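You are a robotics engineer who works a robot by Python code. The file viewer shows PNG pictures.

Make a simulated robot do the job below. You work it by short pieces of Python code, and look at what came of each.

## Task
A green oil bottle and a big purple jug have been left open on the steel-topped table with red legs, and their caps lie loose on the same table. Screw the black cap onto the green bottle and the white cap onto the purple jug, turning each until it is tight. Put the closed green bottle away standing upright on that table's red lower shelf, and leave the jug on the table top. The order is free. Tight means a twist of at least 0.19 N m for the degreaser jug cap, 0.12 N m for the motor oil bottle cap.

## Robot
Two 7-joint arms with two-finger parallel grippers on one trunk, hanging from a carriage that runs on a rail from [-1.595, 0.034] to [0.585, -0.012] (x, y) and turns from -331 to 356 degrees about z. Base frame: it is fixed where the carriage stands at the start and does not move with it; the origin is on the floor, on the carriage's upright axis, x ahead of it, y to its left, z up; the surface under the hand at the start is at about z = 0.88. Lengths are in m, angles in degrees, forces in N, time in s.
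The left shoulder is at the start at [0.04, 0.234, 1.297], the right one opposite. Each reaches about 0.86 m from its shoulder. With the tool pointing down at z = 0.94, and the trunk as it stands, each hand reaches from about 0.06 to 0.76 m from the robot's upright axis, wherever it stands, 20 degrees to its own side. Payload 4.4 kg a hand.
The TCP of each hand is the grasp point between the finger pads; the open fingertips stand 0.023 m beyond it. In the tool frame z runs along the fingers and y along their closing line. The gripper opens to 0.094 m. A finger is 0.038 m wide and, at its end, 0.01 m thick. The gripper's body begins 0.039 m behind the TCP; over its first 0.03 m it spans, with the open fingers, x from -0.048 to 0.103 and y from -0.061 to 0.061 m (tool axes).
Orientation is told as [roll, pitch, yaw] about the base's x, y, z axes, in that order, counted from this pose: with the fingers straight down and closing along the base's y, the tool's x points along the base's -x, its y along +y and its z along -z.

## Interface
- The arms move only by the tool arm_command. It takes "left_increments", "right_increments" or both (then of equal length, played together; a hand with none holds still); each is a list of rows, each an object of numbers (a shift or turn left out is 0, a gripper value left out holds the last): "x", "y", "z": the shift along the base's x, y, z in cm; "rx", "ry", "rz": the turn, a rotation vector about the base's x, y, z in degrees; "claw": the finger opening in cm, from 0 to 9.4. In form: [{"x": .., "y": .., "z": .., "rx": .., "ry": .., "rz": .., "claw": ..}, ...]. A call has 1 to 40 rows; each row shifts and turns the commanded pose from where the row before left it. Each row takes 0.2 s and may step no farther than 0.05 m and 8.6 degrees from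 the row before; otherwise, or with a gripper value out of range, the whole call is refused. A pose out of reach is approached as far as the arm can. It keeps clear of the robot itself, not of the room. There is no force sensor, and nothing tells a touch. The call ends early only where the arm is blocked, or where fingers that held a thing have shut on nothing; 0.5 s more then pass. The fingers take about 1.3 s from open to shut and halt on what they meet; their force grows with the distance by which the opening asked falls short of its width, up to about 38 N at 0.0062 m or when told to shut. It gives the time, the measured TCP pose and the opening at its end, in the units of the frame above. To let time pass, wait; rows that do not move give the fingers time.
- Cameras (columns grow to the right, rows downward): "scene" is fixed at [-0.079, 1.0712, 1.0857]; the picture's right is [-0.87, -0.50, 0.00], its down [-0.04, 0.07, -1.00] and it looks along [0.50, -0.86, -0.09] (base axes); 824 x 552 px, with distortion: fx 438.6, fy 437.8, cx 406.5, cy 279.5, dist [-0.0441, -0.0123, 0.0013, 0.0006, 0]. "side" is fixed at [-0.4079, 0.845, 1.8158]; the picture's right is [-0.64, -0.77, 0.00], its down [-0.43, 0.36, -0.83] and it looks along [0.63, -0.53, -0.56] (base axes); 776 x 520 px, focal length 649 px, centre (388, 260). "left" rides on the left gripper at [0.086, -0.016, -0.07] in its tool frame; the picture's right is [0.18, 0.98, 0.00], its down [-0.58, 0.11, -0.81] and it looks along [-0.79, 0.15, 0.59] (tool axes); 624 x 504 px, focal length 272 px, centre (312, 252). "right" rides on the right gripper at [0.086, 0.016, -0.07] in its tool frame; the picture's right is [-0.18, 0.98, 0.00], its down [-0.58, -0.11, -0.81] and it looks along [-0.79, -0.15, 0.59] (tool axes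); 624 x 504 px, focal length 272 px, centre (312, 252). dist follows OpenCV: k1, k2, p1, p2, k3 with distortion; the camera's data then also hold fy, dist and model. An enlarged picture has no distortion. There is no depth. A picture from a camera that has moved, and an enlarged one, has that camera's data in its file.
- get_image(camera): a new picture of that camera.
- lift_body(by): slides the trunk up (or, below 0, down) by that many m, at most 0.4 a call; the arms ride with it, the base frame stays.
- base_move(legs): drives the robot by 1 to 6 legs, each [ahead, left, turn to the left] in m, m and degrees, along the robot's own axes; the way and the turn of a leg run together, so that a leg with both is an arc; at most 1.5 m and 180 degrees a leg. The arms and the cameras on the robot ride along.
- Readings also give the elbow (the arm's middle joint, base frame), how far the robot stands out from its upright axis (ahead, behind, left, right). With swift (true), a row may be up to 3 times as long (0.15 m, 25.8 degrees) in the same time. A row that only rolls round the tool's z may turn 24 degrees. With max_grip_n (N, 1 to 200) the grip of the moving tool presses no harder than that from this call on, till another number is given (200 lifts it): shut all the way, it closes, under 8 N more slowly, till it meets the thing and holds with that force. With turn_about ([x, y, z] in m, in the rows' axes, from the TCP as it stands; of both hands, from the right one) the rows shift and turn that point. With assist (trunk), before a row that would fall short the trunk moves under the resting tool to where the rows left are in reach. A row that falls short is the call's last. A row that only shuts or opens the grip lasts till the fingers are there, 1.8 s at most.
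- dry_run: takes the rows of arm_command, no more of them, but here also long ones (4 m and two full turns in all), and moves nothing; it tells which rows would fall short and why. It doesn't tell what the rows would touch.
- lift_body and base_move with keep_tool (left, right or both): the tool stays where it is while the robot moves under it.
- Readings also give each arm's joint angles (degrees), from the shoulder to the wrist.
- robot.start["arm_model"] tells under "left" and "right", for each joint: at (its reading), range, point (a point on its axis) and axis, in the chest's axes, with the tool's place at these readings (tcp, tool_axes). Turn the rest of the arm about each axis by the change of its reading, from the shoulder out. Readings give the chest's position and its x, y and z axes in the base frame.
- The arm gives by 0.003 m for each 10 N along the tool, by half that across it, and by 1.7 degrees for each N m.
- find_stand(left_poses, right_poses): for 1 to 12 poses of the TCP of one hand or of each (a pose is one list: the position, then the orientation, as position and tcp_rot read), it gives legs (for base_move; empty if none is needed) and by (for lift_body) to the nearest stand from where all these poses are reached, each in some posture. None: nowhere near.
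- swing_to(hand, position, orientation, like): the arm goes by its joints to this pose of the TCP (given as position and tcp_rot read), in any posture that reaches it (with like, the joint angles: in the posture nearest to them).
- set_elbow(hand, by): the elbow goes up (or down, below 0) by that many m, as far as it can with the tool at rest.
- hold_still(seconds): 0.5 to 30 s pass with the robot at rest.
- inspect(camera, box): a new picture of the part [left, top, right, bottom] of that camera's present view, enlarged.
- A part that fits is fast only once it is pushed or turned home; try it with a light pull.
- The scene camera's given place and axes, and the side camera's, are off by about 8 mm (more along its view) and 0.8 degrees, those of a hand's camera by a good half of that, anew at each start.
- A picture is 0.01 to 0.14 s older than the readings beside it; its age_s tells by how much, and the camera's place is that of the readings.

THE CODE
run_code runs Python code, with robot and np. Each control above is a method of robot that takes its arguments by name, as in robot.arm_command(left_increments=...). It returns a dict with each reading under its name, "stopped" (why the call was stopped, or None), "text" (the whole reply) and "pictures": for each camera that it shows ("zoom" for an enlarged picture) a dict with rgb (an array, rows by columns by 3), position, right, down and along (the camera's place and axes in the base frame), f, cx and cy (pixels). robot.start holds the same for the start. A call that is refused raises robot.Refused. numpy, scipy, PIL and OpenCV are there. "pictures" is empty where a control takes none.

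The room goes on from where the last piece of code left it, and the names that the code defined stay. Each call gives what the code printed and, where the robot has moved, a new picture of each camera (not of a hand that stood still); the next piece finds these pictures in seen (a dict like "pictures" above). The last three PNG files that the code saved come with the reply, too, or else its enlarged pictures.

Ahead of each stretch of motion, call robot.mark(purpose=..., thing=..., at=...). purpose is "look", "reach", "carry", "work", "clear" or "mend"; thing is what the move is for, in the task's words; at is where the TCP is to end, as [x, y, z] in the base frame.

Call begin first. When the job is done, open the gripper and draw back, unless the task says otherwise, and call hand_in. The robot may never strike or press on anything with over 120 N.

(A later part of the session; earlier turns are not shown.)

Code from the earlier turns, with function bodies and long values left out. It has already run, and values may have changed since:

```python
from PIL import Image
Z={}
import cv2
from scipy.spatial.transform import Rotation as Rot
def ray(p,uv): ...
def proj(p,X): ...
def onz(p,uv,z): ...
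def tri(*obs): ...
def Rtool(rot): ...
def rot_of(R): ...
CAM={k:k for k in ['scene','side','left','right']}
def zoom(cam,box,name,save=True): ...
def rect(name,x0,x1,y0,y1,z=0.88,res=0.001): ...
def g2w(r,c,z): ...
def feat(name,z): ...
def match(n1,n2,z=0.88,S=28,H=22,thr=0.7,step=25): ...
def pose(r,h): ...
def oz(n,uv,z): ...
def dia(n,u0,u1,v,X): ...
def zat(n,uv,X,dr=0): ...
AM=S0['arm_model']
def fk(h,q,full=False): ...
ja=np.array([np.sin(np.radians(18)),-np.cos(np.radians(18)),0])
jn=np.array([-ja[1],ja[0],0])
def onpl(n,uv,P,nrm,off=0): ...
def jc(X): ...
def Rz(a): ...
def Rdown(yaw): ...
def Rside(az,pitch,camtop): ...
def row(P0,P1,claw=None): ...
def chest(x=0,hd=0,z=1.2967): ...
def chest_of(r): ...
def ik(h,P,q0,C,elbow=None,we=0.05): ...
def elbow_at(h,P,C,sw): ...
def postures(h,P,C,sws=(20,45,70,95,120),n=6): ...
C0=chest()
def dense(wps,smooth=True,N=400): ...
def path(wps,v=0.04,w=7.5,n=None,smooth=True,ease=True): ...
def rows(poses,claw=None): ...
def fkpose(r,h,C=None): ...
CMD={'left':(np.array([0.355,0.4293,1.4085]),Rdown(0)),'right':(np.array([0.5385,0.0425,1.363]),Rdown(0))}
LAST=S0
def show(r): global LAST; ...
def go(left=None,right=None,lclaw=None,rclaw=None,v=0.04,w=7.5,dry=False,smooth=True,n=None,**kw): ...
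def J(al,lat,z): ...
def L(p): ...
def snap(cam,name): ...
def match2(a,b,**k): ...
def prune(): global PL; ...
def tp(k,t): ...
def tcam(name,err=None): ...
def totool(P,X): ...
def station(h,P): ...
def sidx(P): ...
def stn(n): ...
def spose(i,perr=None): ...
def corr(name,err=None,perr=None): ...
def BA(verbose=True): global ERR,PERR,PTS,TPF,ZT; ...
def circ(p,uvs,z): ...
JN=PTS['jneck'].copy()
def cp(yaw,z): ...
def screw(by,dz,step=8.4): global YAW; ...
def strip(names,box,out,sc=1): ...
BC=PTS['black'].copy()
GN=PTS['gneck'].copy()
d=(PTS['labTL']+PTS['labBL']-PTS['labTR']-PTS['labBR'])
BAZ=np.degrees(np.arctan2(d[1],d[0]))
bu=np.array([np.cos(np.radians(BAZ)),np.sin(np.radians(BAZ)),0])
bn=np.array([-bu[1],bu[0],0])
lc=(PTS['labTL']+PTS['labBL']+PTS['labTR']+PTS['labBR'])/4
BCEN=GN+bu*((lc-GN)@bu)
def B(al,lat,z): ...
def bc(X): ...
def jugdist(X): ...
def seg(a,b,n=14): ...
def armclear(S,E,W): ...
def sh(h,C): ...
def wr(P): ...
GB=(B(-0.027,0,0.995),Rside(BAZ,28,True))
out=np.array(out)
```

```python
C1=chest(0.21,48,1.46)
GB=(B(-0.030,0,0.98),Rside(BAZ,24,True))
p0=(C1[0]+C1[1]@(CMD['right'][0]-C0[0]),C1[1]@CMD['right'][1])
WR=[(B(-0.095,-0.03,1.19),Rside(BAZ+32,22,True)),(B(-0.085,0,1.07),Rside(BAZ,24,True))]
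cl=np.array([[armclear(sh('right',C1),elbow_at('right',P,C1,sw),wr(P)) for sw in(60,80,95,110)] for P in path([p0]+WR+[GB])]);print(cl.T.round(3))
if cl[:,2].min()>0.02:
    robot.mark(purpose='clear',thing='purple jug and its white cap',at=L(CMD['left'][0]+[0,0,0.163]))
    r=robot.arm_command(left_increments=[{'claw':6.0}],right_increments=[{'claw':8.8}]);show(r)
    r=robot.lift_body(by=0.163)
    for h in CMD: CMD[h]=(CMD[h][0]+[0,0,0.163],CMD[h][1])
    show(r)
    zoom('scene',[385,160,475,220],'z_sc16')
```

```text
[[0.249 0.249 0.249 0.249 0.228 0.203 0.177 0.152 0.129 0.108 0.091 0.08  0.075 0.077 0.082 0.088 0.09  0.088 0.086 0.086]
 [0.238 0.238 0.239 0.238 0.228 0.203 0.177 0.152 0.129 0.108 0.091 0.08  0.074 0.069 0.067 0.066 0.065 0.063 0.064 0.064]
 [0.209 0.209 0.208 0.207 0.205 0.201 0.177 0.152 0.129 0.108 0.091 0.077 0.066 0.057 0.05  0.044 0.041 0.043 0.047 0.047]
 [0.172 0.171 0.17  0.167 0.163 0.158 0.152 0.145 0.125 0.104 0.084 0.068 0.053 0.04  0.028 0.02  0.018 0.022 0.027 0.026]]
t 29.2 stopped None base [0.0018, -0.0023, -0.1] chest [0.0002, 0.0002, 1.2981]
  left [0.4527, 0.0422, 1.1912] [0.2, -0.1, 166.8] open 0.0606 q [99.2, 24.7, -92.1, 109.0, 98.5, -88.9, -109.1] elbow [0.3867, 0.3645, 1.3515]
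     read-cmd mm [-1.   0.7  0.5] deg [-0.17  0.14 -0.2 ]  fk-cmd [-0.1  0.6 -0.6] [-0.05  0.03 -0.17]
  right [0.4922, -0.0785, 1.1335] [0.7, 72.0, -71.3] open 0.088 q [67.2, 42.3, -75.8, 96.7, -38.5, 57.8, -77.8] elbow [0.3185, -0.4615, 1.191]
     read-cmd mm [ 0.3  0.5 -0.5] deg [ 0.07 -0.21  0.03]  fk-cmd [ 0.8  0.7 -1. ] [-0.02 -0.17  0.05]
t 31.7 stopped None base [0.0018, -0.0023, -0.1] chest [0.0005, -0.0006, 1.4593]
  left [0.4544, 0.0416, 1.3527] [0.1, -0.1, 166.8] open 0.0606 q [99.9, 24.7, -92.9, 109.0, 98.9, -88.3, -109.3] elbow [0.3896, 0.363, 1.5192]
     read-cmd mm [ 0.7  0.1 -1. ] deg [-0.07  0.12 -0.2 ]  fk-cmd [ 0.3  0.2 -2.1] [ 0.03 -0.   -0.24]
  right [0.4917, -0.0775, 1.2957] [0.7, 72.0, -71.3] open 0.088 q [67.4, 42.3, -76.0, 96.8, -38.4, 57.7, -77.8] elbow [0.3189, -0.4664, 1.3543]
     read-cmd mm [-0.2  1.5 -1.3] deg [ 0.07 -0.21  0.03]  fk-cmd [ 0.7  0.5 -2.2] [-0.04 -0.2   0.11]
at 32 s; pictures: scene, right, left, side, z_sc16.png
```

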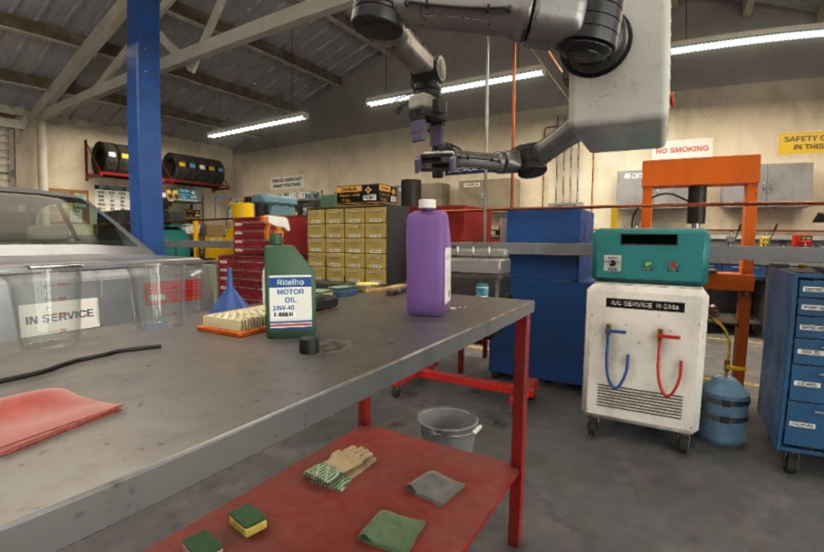

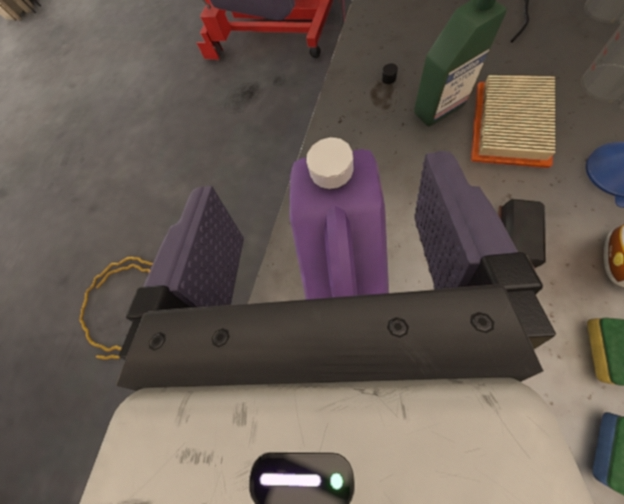

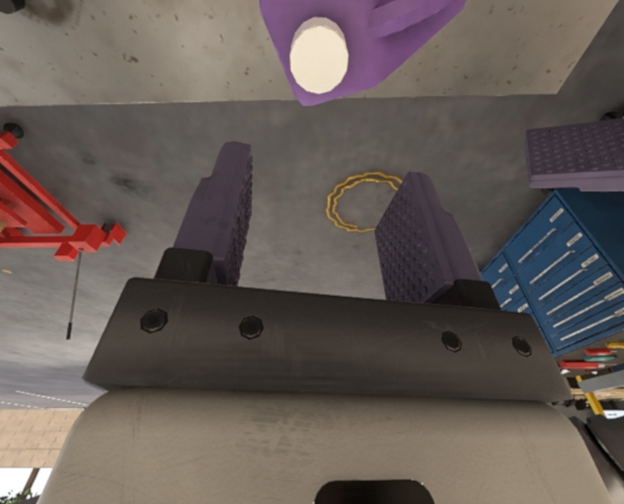

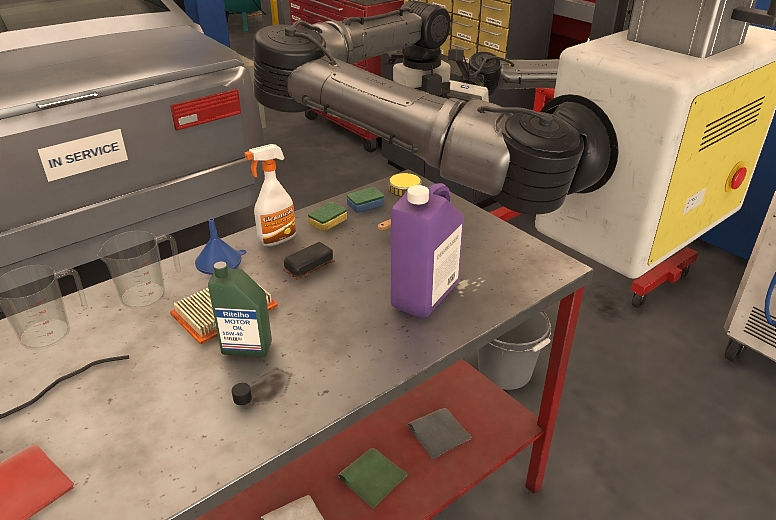

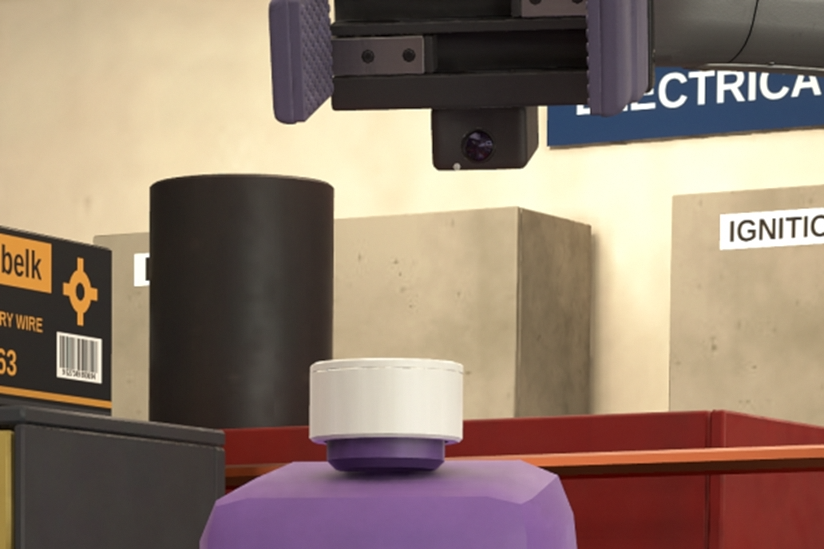

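```python
snap('left','l_back');snap('right','r_jug');snap('side','side2')
print('hoist',oz('l_back',(120,235),0.1),oz('l_back',(90,240),0.2),oz('r_jug',(210,45),0.08),oz('r_jug',(315,50),0.0))
zoom('side',[215,370,275,415],'z_si15');zoom('scene',[240,215,330,275],'z_sc17');zoom('side',[190,245,270,299],'z_si16')
def basepose(r): x,y,h=r['robot x, y, heading'];return np.array([x,y,0]),Rz(h)
def ride(r0,r1):
    a,b=chest_of(r0),chest_of(r1)
    for h in CMD: CMD[h]=(b[0]+b[1]@a[1].T@(CMD[h][0]-a[0]),Rot.from_matrix(b[1]@a[1].T@CMD[h][1]).as_matrix())
robot.mark(purpose='reach',thing='black cap and green bottle',at=L([BC[0],BC[1],0.913]))
th=np.radians(48);v=(Rz(-24)@np.array([0.21,-0.0044,0]))/(np.sin(th/2)/(th/2))
r0=LAST;r=robot.base_move(legs=[[float(v[0]),float(v[1]),48.0]]);ride(r0,r);show(r);print(r['text'])
```

```text
hoist [-1.001   1.5742  0.1   ] [-0.9314  1.7096  0.2   ] [-1.0138  1.6662  0.08  ] [-0.2178  1.749   0.    ]
t 34.4 stopped None base [0.2142, -0.0042, 48.7] chest [0.2127, -0.0054, 1.46]
  left [0.48, 0.3647, 1.3517] [0.1, 0.1, -144.5] open 0.0606 q [100.0, 24.7, -92.8, 108.9, 99.0, -88.3, -109.3] elbow [0.1956, 0.5263, 1.5171]
     read-cmd mm [ 0.3  1.6 -2.6] deg [-0.02 -0.15 -0.27]  fk-cmd [ 0.6  0.6 -0.7] [-0.02 -0.1  -0.16]
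  right [0.5955, 0.314, 1.2959] [0.6, 71.9, -22.4] open 0.088 q [67.5, 42.4, -75.9, 96.9, -38.4, 57.7, -77.7] elbow [0.7689, -0.0701, 1.354]
     read-cmd mm [ 0.1  1.5 -1.7] deg [ 0.14 -0.18  0.25]  fk-cmd [ 0.6  0.6 -0.6] [ 0.21 -0.21  0.05]
t: 34.4
left_position: [0.48, 0.3647, 1.3517]
left_tcp_rot: [0.1, 0.1, -144.5]
left_opening: 0.0606
left_joint angles: [100.0, 24.7, -92.8, 108.9, 99.0, -88.3, -109.3]
left_elbow: [0.1956, 0.5263, 1.5171]
right_position: [0.5955, 0.314, 1.2959]
right_tcp_rot: [0.6, 71.9, -22.4]
right_opening: 0.088
right_joint angles: [67.5, 42.4, -75.9, 96.9, -38.4, 57.7, -77.7]
right_elbow: [0.7689, -0.0701, 1.354]
trunk travel left (down, up): [-0.597, 0.173]
robot x, y, heading: [0.2142, -0.0042, 48.7]
stands out: [0.597, 0.094, 0.424, 0.541]
chest position: [0.2127, -0.0054, 1.46]
chest axes: [[0.659, 0.7521, -0.0002], [-0.7521, 0.659, 0.0001], [0.0003, 0.0001, 1.0]]
at 34 s; pictures: scene, right, left, side, z_si15.png, z_sc17.png, z_si16.png
```

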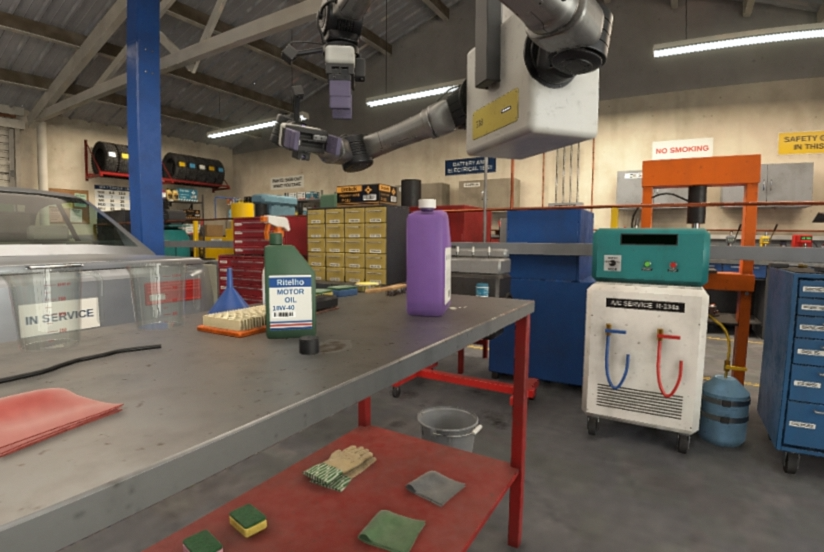

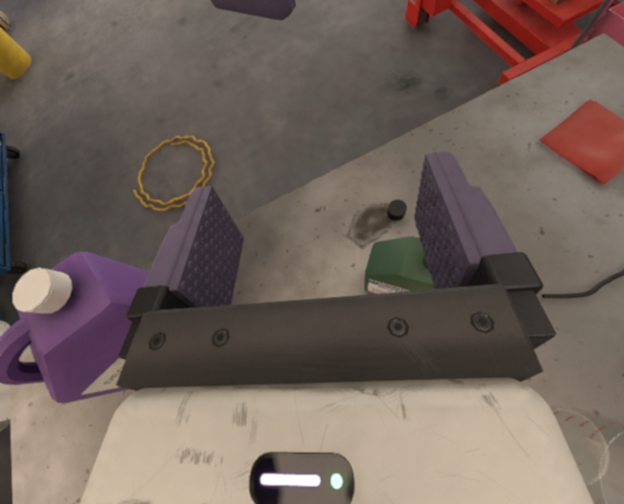

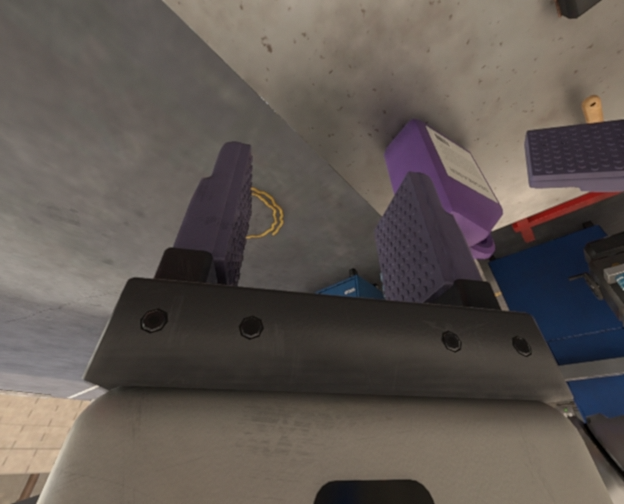

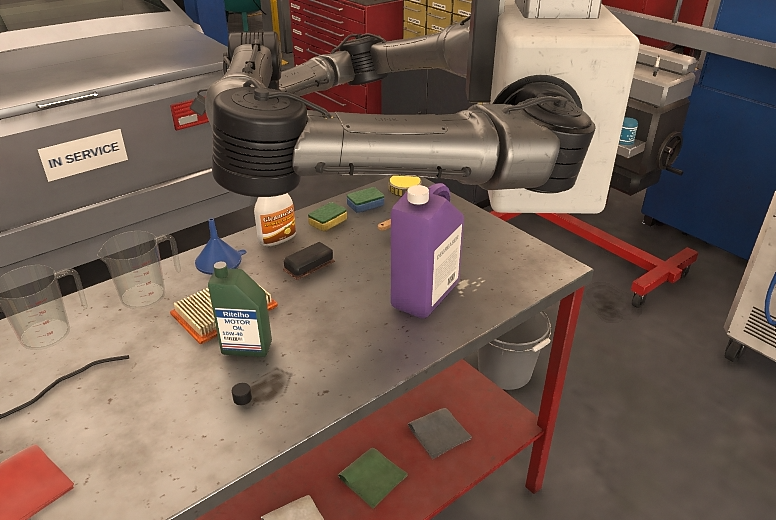

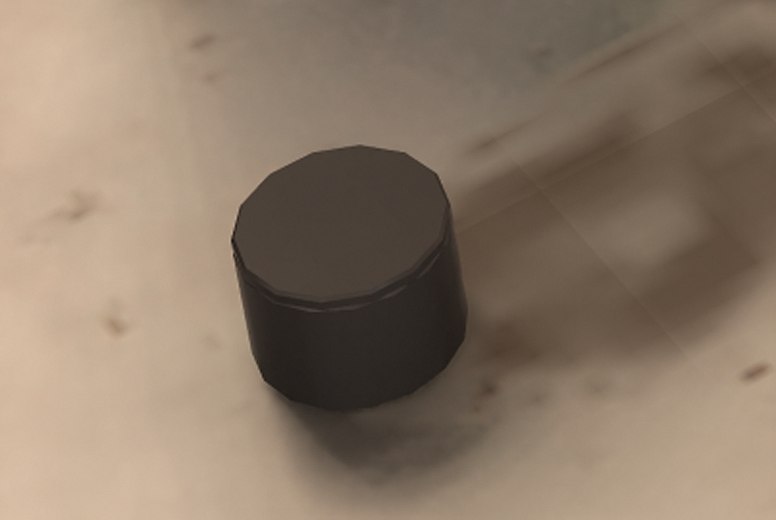

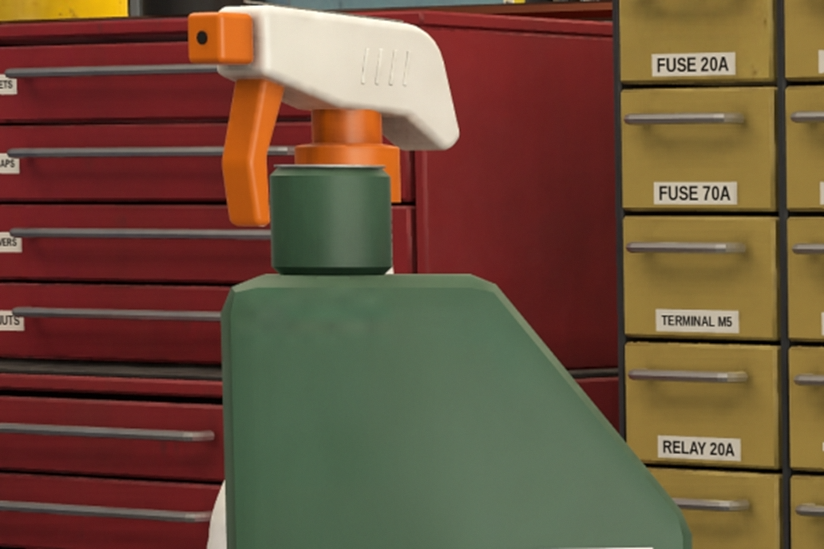

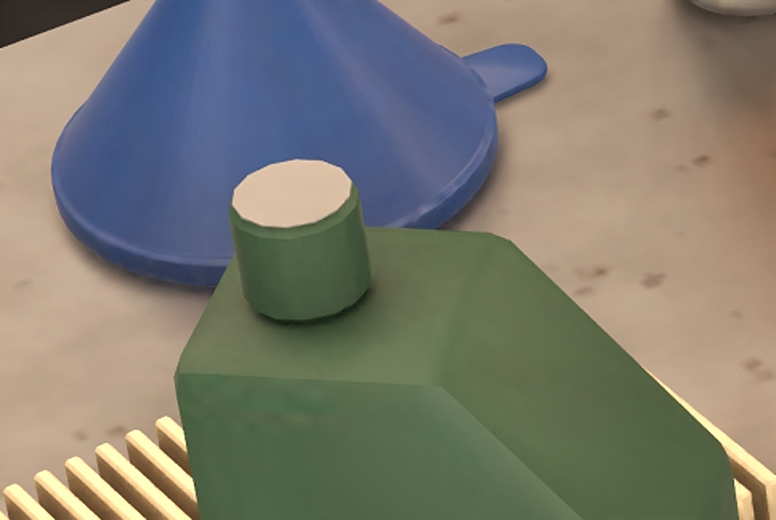

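```python
c=circ(corr('z_si15'),[(264,379),(291,400),(329,410),(370,407),(413,393),(444,369),(463,340)],ZT);print(c)
ph=np.degrees(np.angle(np.exp(1j*np.radians(c[3])*16).mean()))/16;YB=ph+11.25;print('yaw for flats',YB)
for h in CMD: CMD[h]=(CMD[h][0]+[0.0002,0.0009,-0.0014],CMD[h][1])
CMD['left']=(CMD['left'][0],Rdown(-144.3))
r=go(left=[(np.array([0.458,0.465,1.27]),Rdown(-100)),(np.array([BC[0],BC[1],1.08]),Rdown(-28)),(np.array([BC[0],BC[1],0.958]),Rdown(YB))],right=WR,lclaw=5.8,rclaw=8.8)
zoom('left',[170,0,430,210],'z_l16');zoom('right',[180,40,460,266],'z_r7');zoom('scene',[260,285,370,358],'z_sc18')
```

```text
(array([0.456 , 0.4898, 0.8802]), np.float64(0.01772707689789866), np.float64(7.536067387380905e-05), array([  87.,  110.,  134.,  155.,  179., -159., -136.]))
yaw for flats 9.46625118539016
t 39.8 stopped None base [0.2144, -0.0043, 48.7] chest [0.2139, -0.0046, 1.4587]
  left [0.4556, 0.4906, 0.9585] [0.0, 0.3, 9.3] open 0.0573 q [63.1, 23.5, -103.8, 71.5, 71.8, -60.3, 16.5] elbow [0.1785, 0.4953, 1.2931]
     read-cmd mm [0.  0.6 0.5] deg [-0.05  0.3  -0.17]  fk-cmd [1.8 0.6 0.1] [ 0.02  0.25 -0.18]
  right [0.5219, 0.348, 1.0743] [3.6, 66.2, -130.3] open 0.0886 q [65.6, 10.8, -119.4, 102.4, -4.4, -95.8, -61.5] elbow [0.6661, 0.0956, 1.2921]
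     read-cmd mm [ 0.3 -0.2  4.3] deg [-0.82 -1.22 -0.5 ]  fk-cmd [ 1.8 -1.   4.3] [-0.85 -1.22 -0.68]
at 40 s; pictures: scene, right, left, side, z_l16.png, z_r7.png, z_sc18.png
```

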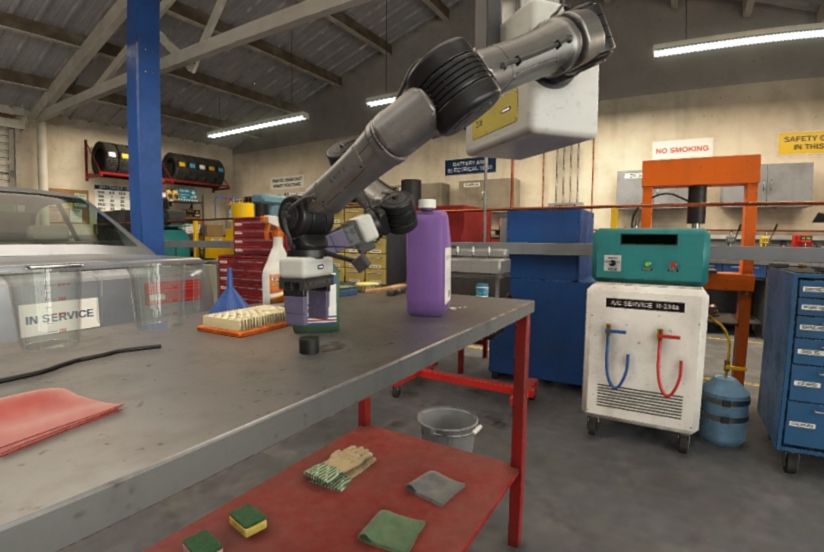

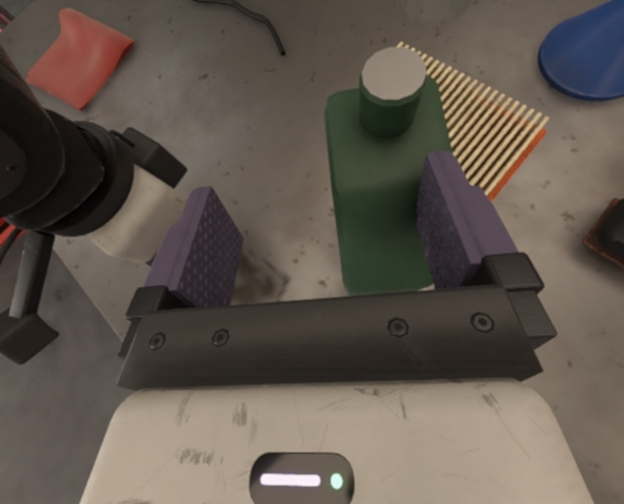

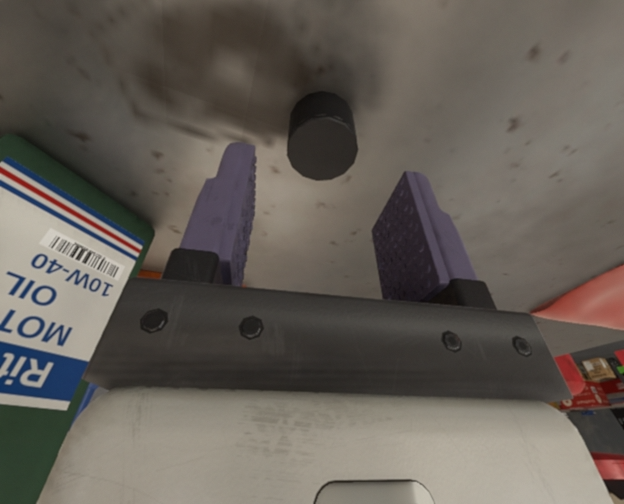

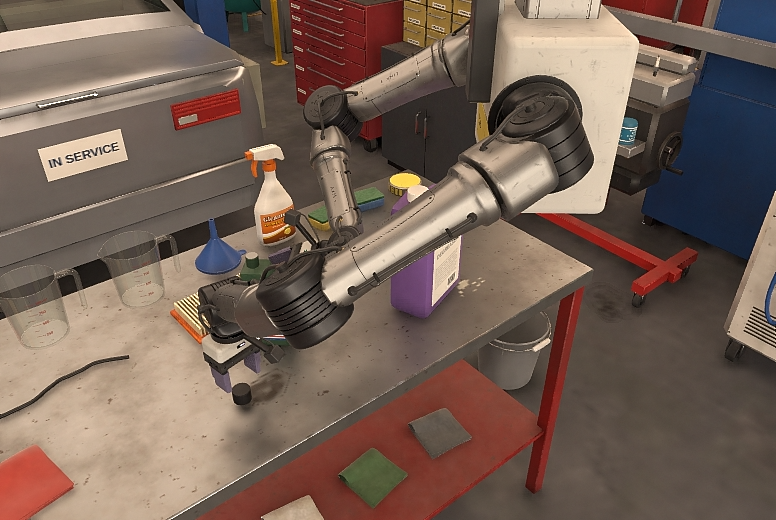

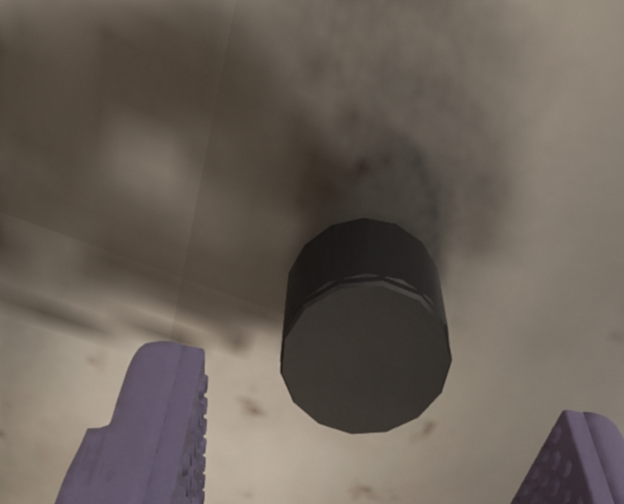

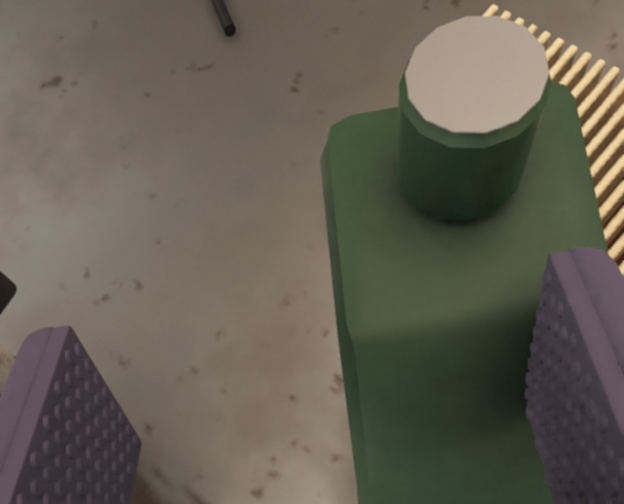

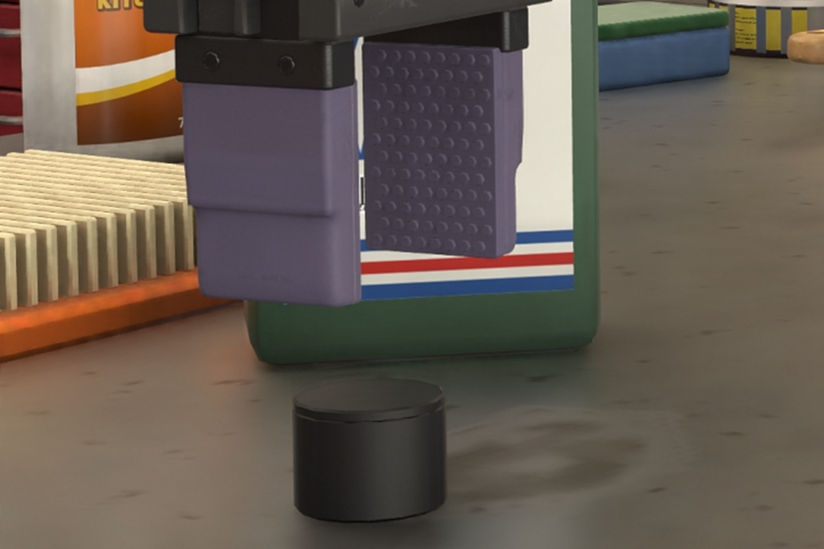

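```python
r=robot.get_image(camera='right');print(r['text'])
Z['r2']=r['pictures']['right'];CAM['r2']='right';snap('left','l2');snap('side','side3')
zoom('scene',[250,160,470,345],'z_sc19');zoom('side',[160,170,440,380],'z_si17');zoom('right',[290,20,624,320],'z_r8')
print('neck now',tri((corr('r2'),(393.5,74)),(corr('side3'),(252,255))),oz('r2',(393.5,74),GN[2]),'was',GN)
print('predicted old neck in r2',proj(corr('r2'),GN),'cable',proj(corr('r2'),PTS['cable']))
print('bottom',oz('z_sc18',(262,364),ZT),oz('z_sc18',(588,346),ZT))
```

```text
taken
neck now (array([0.5866, 0.3643, 1.0959]), array([0.0003, 0.0003])) [0.5879 0.365  1.0948] was [0.5971 0.4289 1.0948]
predicted old neck in r2 [291.5492  -8.8631] cable [282.7813  54.7743]
bottom [0.5925 0.3863 0.8802] [0.528  0.3183 0.8802]
at 40 s; pictures: z_sc19.png, z_si17.png, z_r8.png
```

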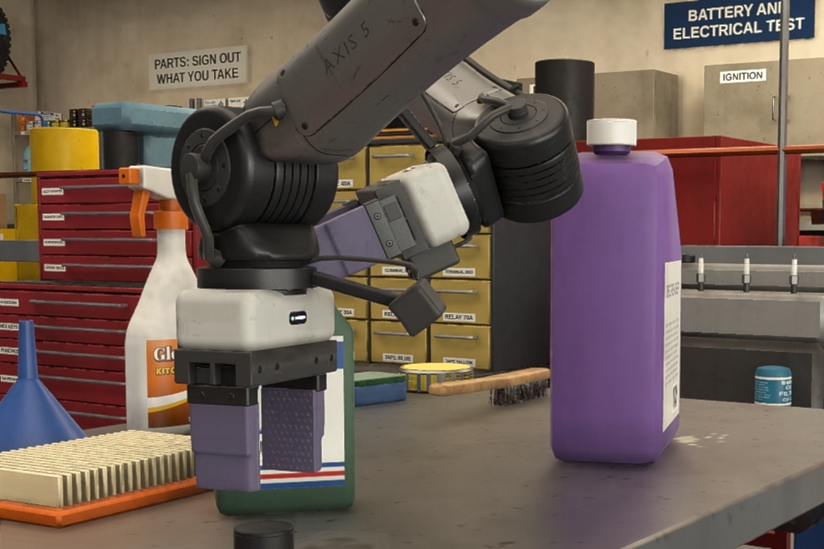

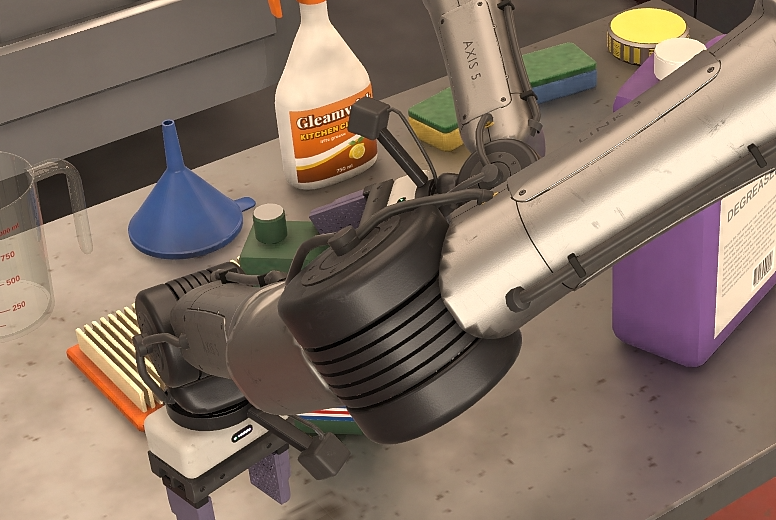

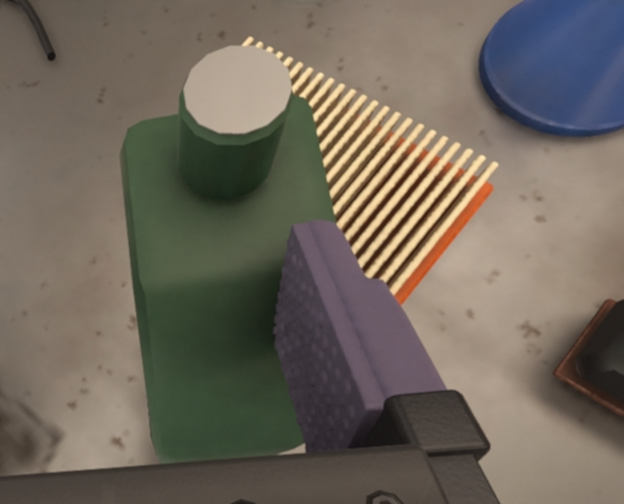

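```python
T=(CMD['right'][0]-0.010*bu+[0,0,0.016],CMD['right'][1])
robot.mark(purpose='mend',thing='green bottle (finger off its shoulder)',at=L(T[0]))
r=go(right=[T],v=0.007)
snap('right','r3');snap('side','side4');snap('scene','scene4');snap('left','l3')
zoom('right',[290,20,624,320],'z_r9');zoom('scene',[260,285,370,358],'z_sc20');zoom('left',[0,120,280,420],'z_l17')
```

```text
t 40.9 stopped None base [0.2144, -0.0043, 48.7] chest [0.2135, -0.0044, 1.4586]
  left [0.456, 0.491, 0.9593] [0.0, 0.3, 9.3] open 0.0573 q [63.1, 23.6, -103.7, 71.6, 71.8, -60.4, 16.6] elbow [0.1785, 0.4953, 1.2931]
     read-cmd mm [0.4 1.  1.3] deg [-0.05  0.3  -0.17]  fk-cmd [0.8 1.2 0.6] [ 0.01  0.29 -0.03]
  right [0.5149, 0.3417, 1.086] [0.2, 65.9, -132.8] open 0.0882 q [66.1, 11.6, -118.9, 105.7, -4.6, -96.8, -61.4] elbow [0.6739, 0.0911, 1.2938]
     read-cmd mm [0.1 0.8 0. ] deg [-0.13  0.01  0.11]  fk-cmd [ 0.9  0.1 -0.5] [-0.18  0.03  0.14]
at 41 s; pictures: scene, right, side, z_r9.png, z_sc20.png, z_l17.png
```

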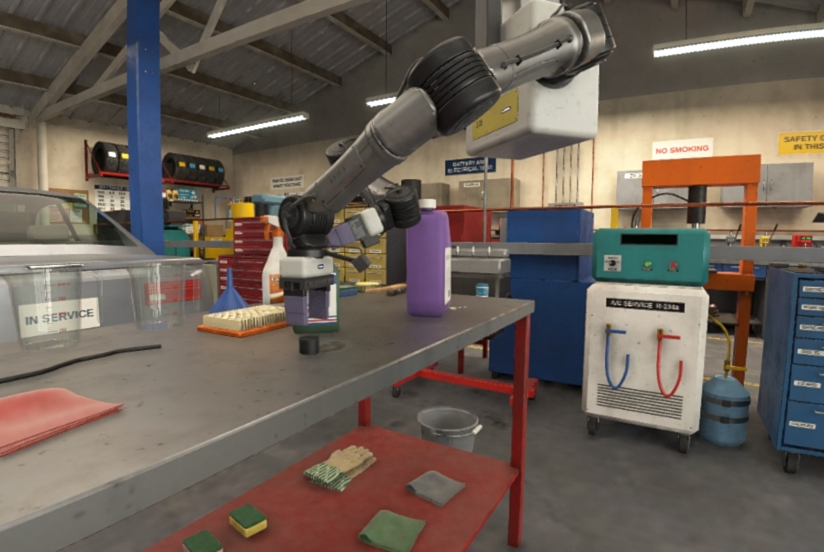

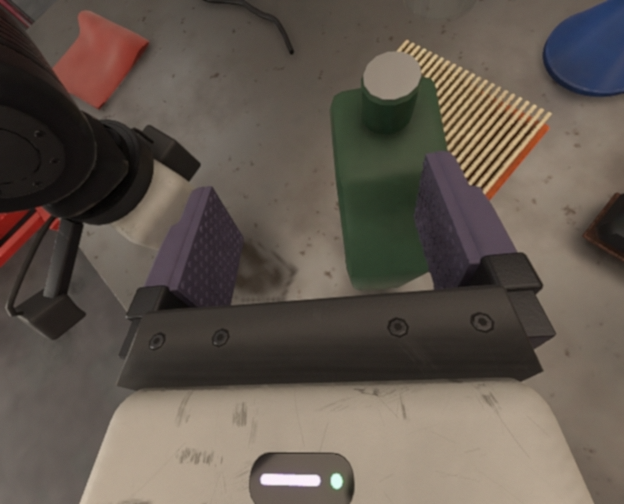

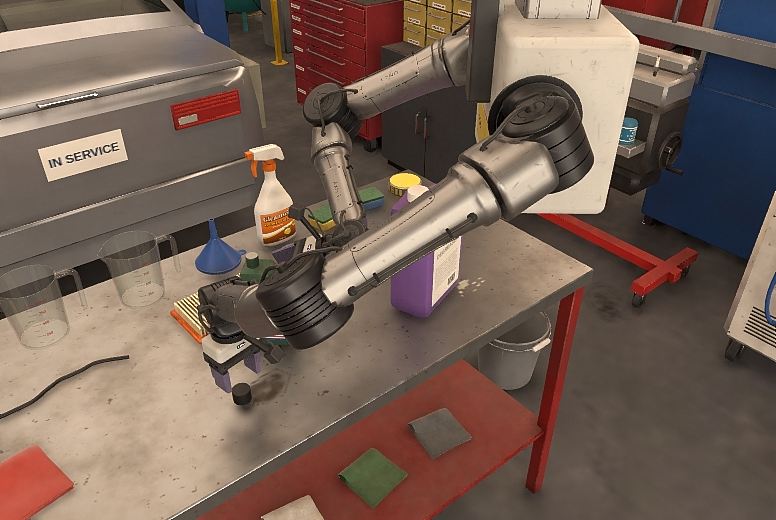

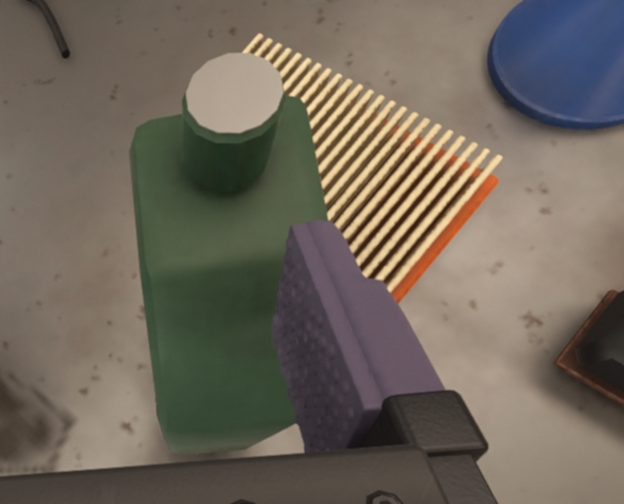

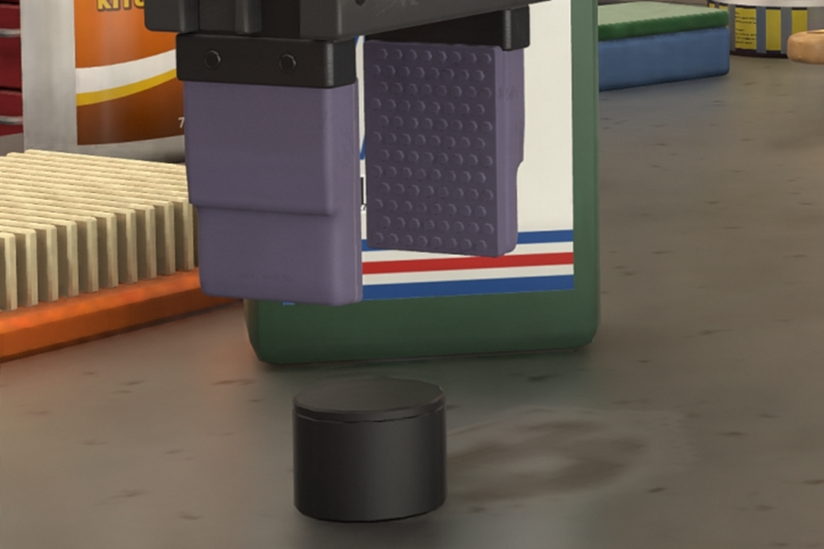

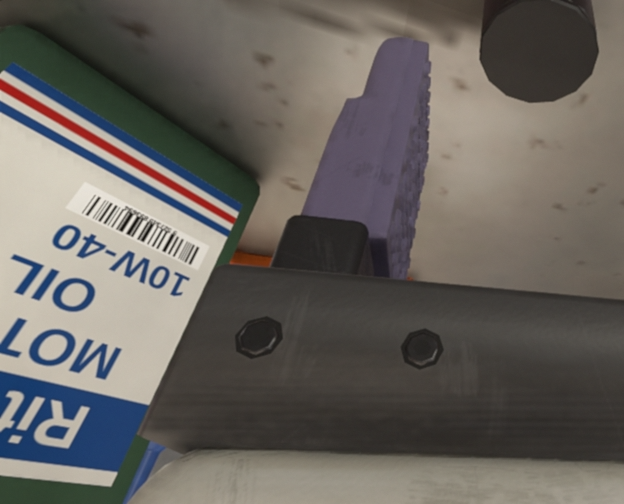

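```python
c=circ(corr('z_r9'),[(186,98),(191,78),(207,62),(229,53),(252,54),(272,65),(283,82),(281,103),(267,122),(243,133),(217,132),(195,119)],GN[2]);print(c[:3])
print(tri((corr('z_r9'),proj(corr('z_r9'),c[0])),(corr('z_si17'),(269,212))))
a,b=oz('z_l17',(14,64),0.899),oz('z_l17',(245,204),0.899);print(a,b,np.degrees(np.arctan2(*(b-a)[1::-1])))
print('label corner',tri((corr('z_l17'),(14,64)),(corr('z_sc20'),(574,289))))
a,b=oz('z_r9',(135,128),1.071),oz('z_r9',(154,275),1.071);print(a,b,np.degrees(np.arctan2(*(a-b)[1::-1])))
d=np.abs(Z['side4']['rgb'].astype(int)-Z['side']['rgb']).max(2);Image.fromarray(np.clip(d*3,0,255).astype(np.uint8)).save('a.png')
GN0=GN.copy();GN=np.array([0.5872,0.3646,1.095]);BCEN=GN-bu*0.0255
C1=chest_of(LAST)
def swivel(h,P,C,E):
    s=np.arange(-180,180);return s[np.argmin([np.linalg.norm(elbow_at(h,P,C,x)-E) for x in s])]
print('swivel now',swivel('right',CMD['right'],C1,np.array(LAST['right_elbow'])),armclear(sh('right',C1),np.array(LAST['right_elbow']),wr(CMD['right'])),wr(CMD['right']))
for pitch in (24,30):
    GB=(B(-0.030,0,0.985),Rside(BAZ,pitch,True))
    WR=[(B(-0.052,0,1.082),Rside(BAZ,pitch,True)),(B(-0.04,0,1.03),Rside(BAZ,pitch,True)),GB]
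    ps=path([CMD['right']]+WR,v=0.02)
    print(np.array([[armclear(sh('right',C1),elbow_at('right',P,C1,sw),wr(P)) for sw in(45,60,75,90,100)]+[jugdist(wr(P)[None])[0]] for P in ps]).T.round(3))
print(bc(CMD['right'][0]))
t=tcam('z_l16')
for z in(0.049,0.051,0.053):print(circ(t,[(280,369),(293,400),(319,423),(353,433),(388,431),(418,417),(441,392),(452,359)],z)[:3],circ(t,[(289,272),(306,244),(332,225),(362,218),(395,223),(423,241),(438,268)],z+0.027)[:3])
P=pose(LAST,'left');print('scene cap top in tool',totool(P,BC),'tip',totool(P,onpl('z_sc20',(432,252.5),P[0],P[1][:,1],-0.0287)))
```

```text
(array([0.5879, 0.3653, 1.0948]), np.float64(0.011962414394694988), np.float64(0.0001507280843016153))
(array([0.5868, 0.3647, 1.095 ]), array([0.0007, 0.0007]))
[0.5201 0.3342 0.899 ] [0.5748 0.3953 0.899 ] 48.1437359712987
label corner (array([0.5177, 0.3366, 0.9014]), array([0.0003, 0.0003]))
[0.5799 0.3948 1.071 ] [0.546  0.3565 1.071 ] 48.49156609557756
swivel now 87 0.05895805417357654 [0.4137 0.2328 1.1519]
[[0.105 0.098 0.082 0.07  0.069 0.068 0.067 0.067 0.067 0.067]
 [0.093 0.086 0.071 0.06  0.057 0.056 0.055 0.055 0.055 0.055]
 [0.076 0.069 0.056 0.046 0.043 0.042 0.041 0.042 0.042 0.043]
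 [0.054 0.048 0.038 0.029 0.027 0.026 0.027 0.027 0.028 0.028]
 [0.037 0.033 0.023 0.016 0.015 0.015 0.016 0.017 0.017 0.017]
 [0.161 0.152 0.134 0.123 0.125 0.127 0.13  0.131 0.133 0.134]]
[[0.105 0.099 0.086 0.078 0.075 0.074 0.073 0.072 0.073 0.072]
 [0.093 0.087 0.076 0.069 0.066 0.063 0.062 0.061 0.061 0.061]
 [0.076 0.071 0.062 0.056 0.053 0.05  0.048 0.048 0.048 0.048]
 [0.054 0.05  0.043 0.04  0.036 0.034 0.033 0.033 0.034 0.034]
 [0.037 0.034 0.029 0.027 0.025 0.022 0.022 0.023 0.024 0.024]
 [0.161 0.152 0.136 0.127 0.129 0.131 0.133 0.135 0.137 0.138]]
[-0.0413  0.0367  1.086 ]
(array([ 0.0028, -0.0003,  0.049 ]), np.float64(0.01733241998675542), np.float64(5.9683691225208186e-05)) (array([0.0013, 0.0001, 0.076 ]), np.float64(0.017842854221155693), np.float64(7.283741501244038e-05))
(array([ 0.0015, -0.    ,  0.051 ]), np.float64(0.01762924657216473), np.float64(6.070580506069707e-05)) (array([0.0003, 0.0004, 0.078 ]), np.float64(0.018091042506396787), np.float64(7.385055970942968e-05))
(array([0.0002, 0.0003, 0.053 ]), np.float64(0.01792607315757405), np.float64(6.172791889619315e-05)) (array([-0.0008,  0.0007,  0.08  ]), np.float64(0.018339230791637882), np.float64(7.48637044064212e-05))
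scene cap top in tool [ 0.0003 -0.0009  0.0519] tip [ 0.0007 -0.0287  0.0215]
at 41 s; pictures: a.png
```

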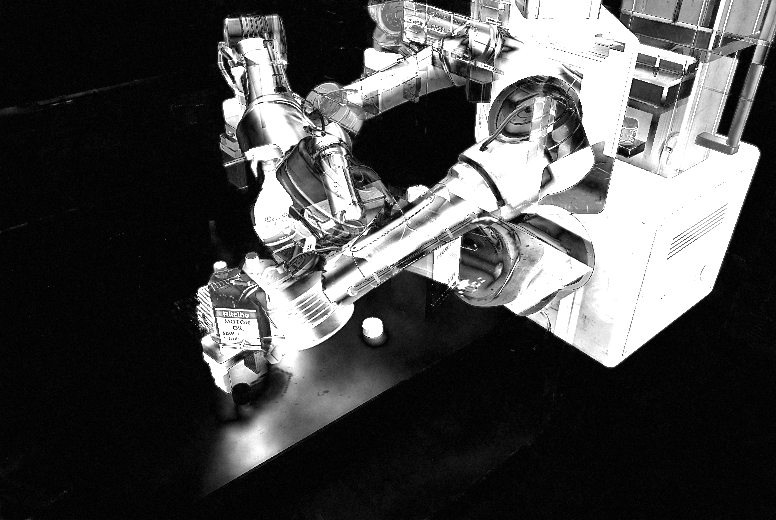

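```python
BAZ=47.7;bu=np.array([np.cos(np.radians(BAZ)),np.sin(np.radians(BAZ)),0]);bn=np.array([-bu[1],bu[0],0]);BCEN=GN-bu*0.0255
PIT=26
GB=(B(-0.031,0,0.982),Rside(BAZ,PIT,True))
robot.mark(purpose='reach',thing='green bottle (right hand) and black cap (left hand)',at=L(GB[0]))
WR=[(B(-0.043,0.001,1.083),Rside(BAZ,PIT,True)),(B(-0.039,0,1.04),Rside(BAZ,PIT,True)),GB]
r=go(left=[(CMD['left'][0]+[-0.0004,0,-0.0452],CMD['left'][1])],right=WR,v=0.022)
zoom('left',[200,70,440,264],'z_l18');zoom('scene',[250,160,470,365],'z_sc21');zoom('right',[150,0,490,310],'z_r10')
print(armclear(sh('right',C1),np.array(LAST['right_elbow']),wr(CMD['right'])))
```

```text
t 43.6 stopped None base [0.2144, -0.0043, 48.7] chest [0.2132, -0.0049, 1.4592]
  left [0.4567, 0.4891, 0.9125] [0.0, 0.3, 9.3] open 0.0573 q [58.4, 19.6, -103.3, 62.1, 71.5, -56.5, 12.3] elbow [0.1911, 0.4729, 1.2619]
     read-cmd mm [ 1.5 -0.9 -0.3] deg [-0.05  0.3  -0.17]  fk-cmd [ 2.2 -1.1 -0.9] [-0.04  0.23 -0.13]
  right [0.5494, 0.3234, 0.9823] [0.6, 63.9, -131.5] open 0.0882 q [58.5, 13.0, -123.9, 91.5, -11.2, -84.6, -54.9] elbow [0.6661, 0.0616, 1.2517]
     read-cmd mm [0.2 0.6 0.3] deg [-0.25 -0.13  0.26]  fk-cmd [ 0.7 -0.1 -1.2] [-0.29 -0.15  0.13]
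0.035856710597613986
at 44 s; pictures: scene, right, left, side, z_l18.png, z_sc21.png, z_r10.png
```

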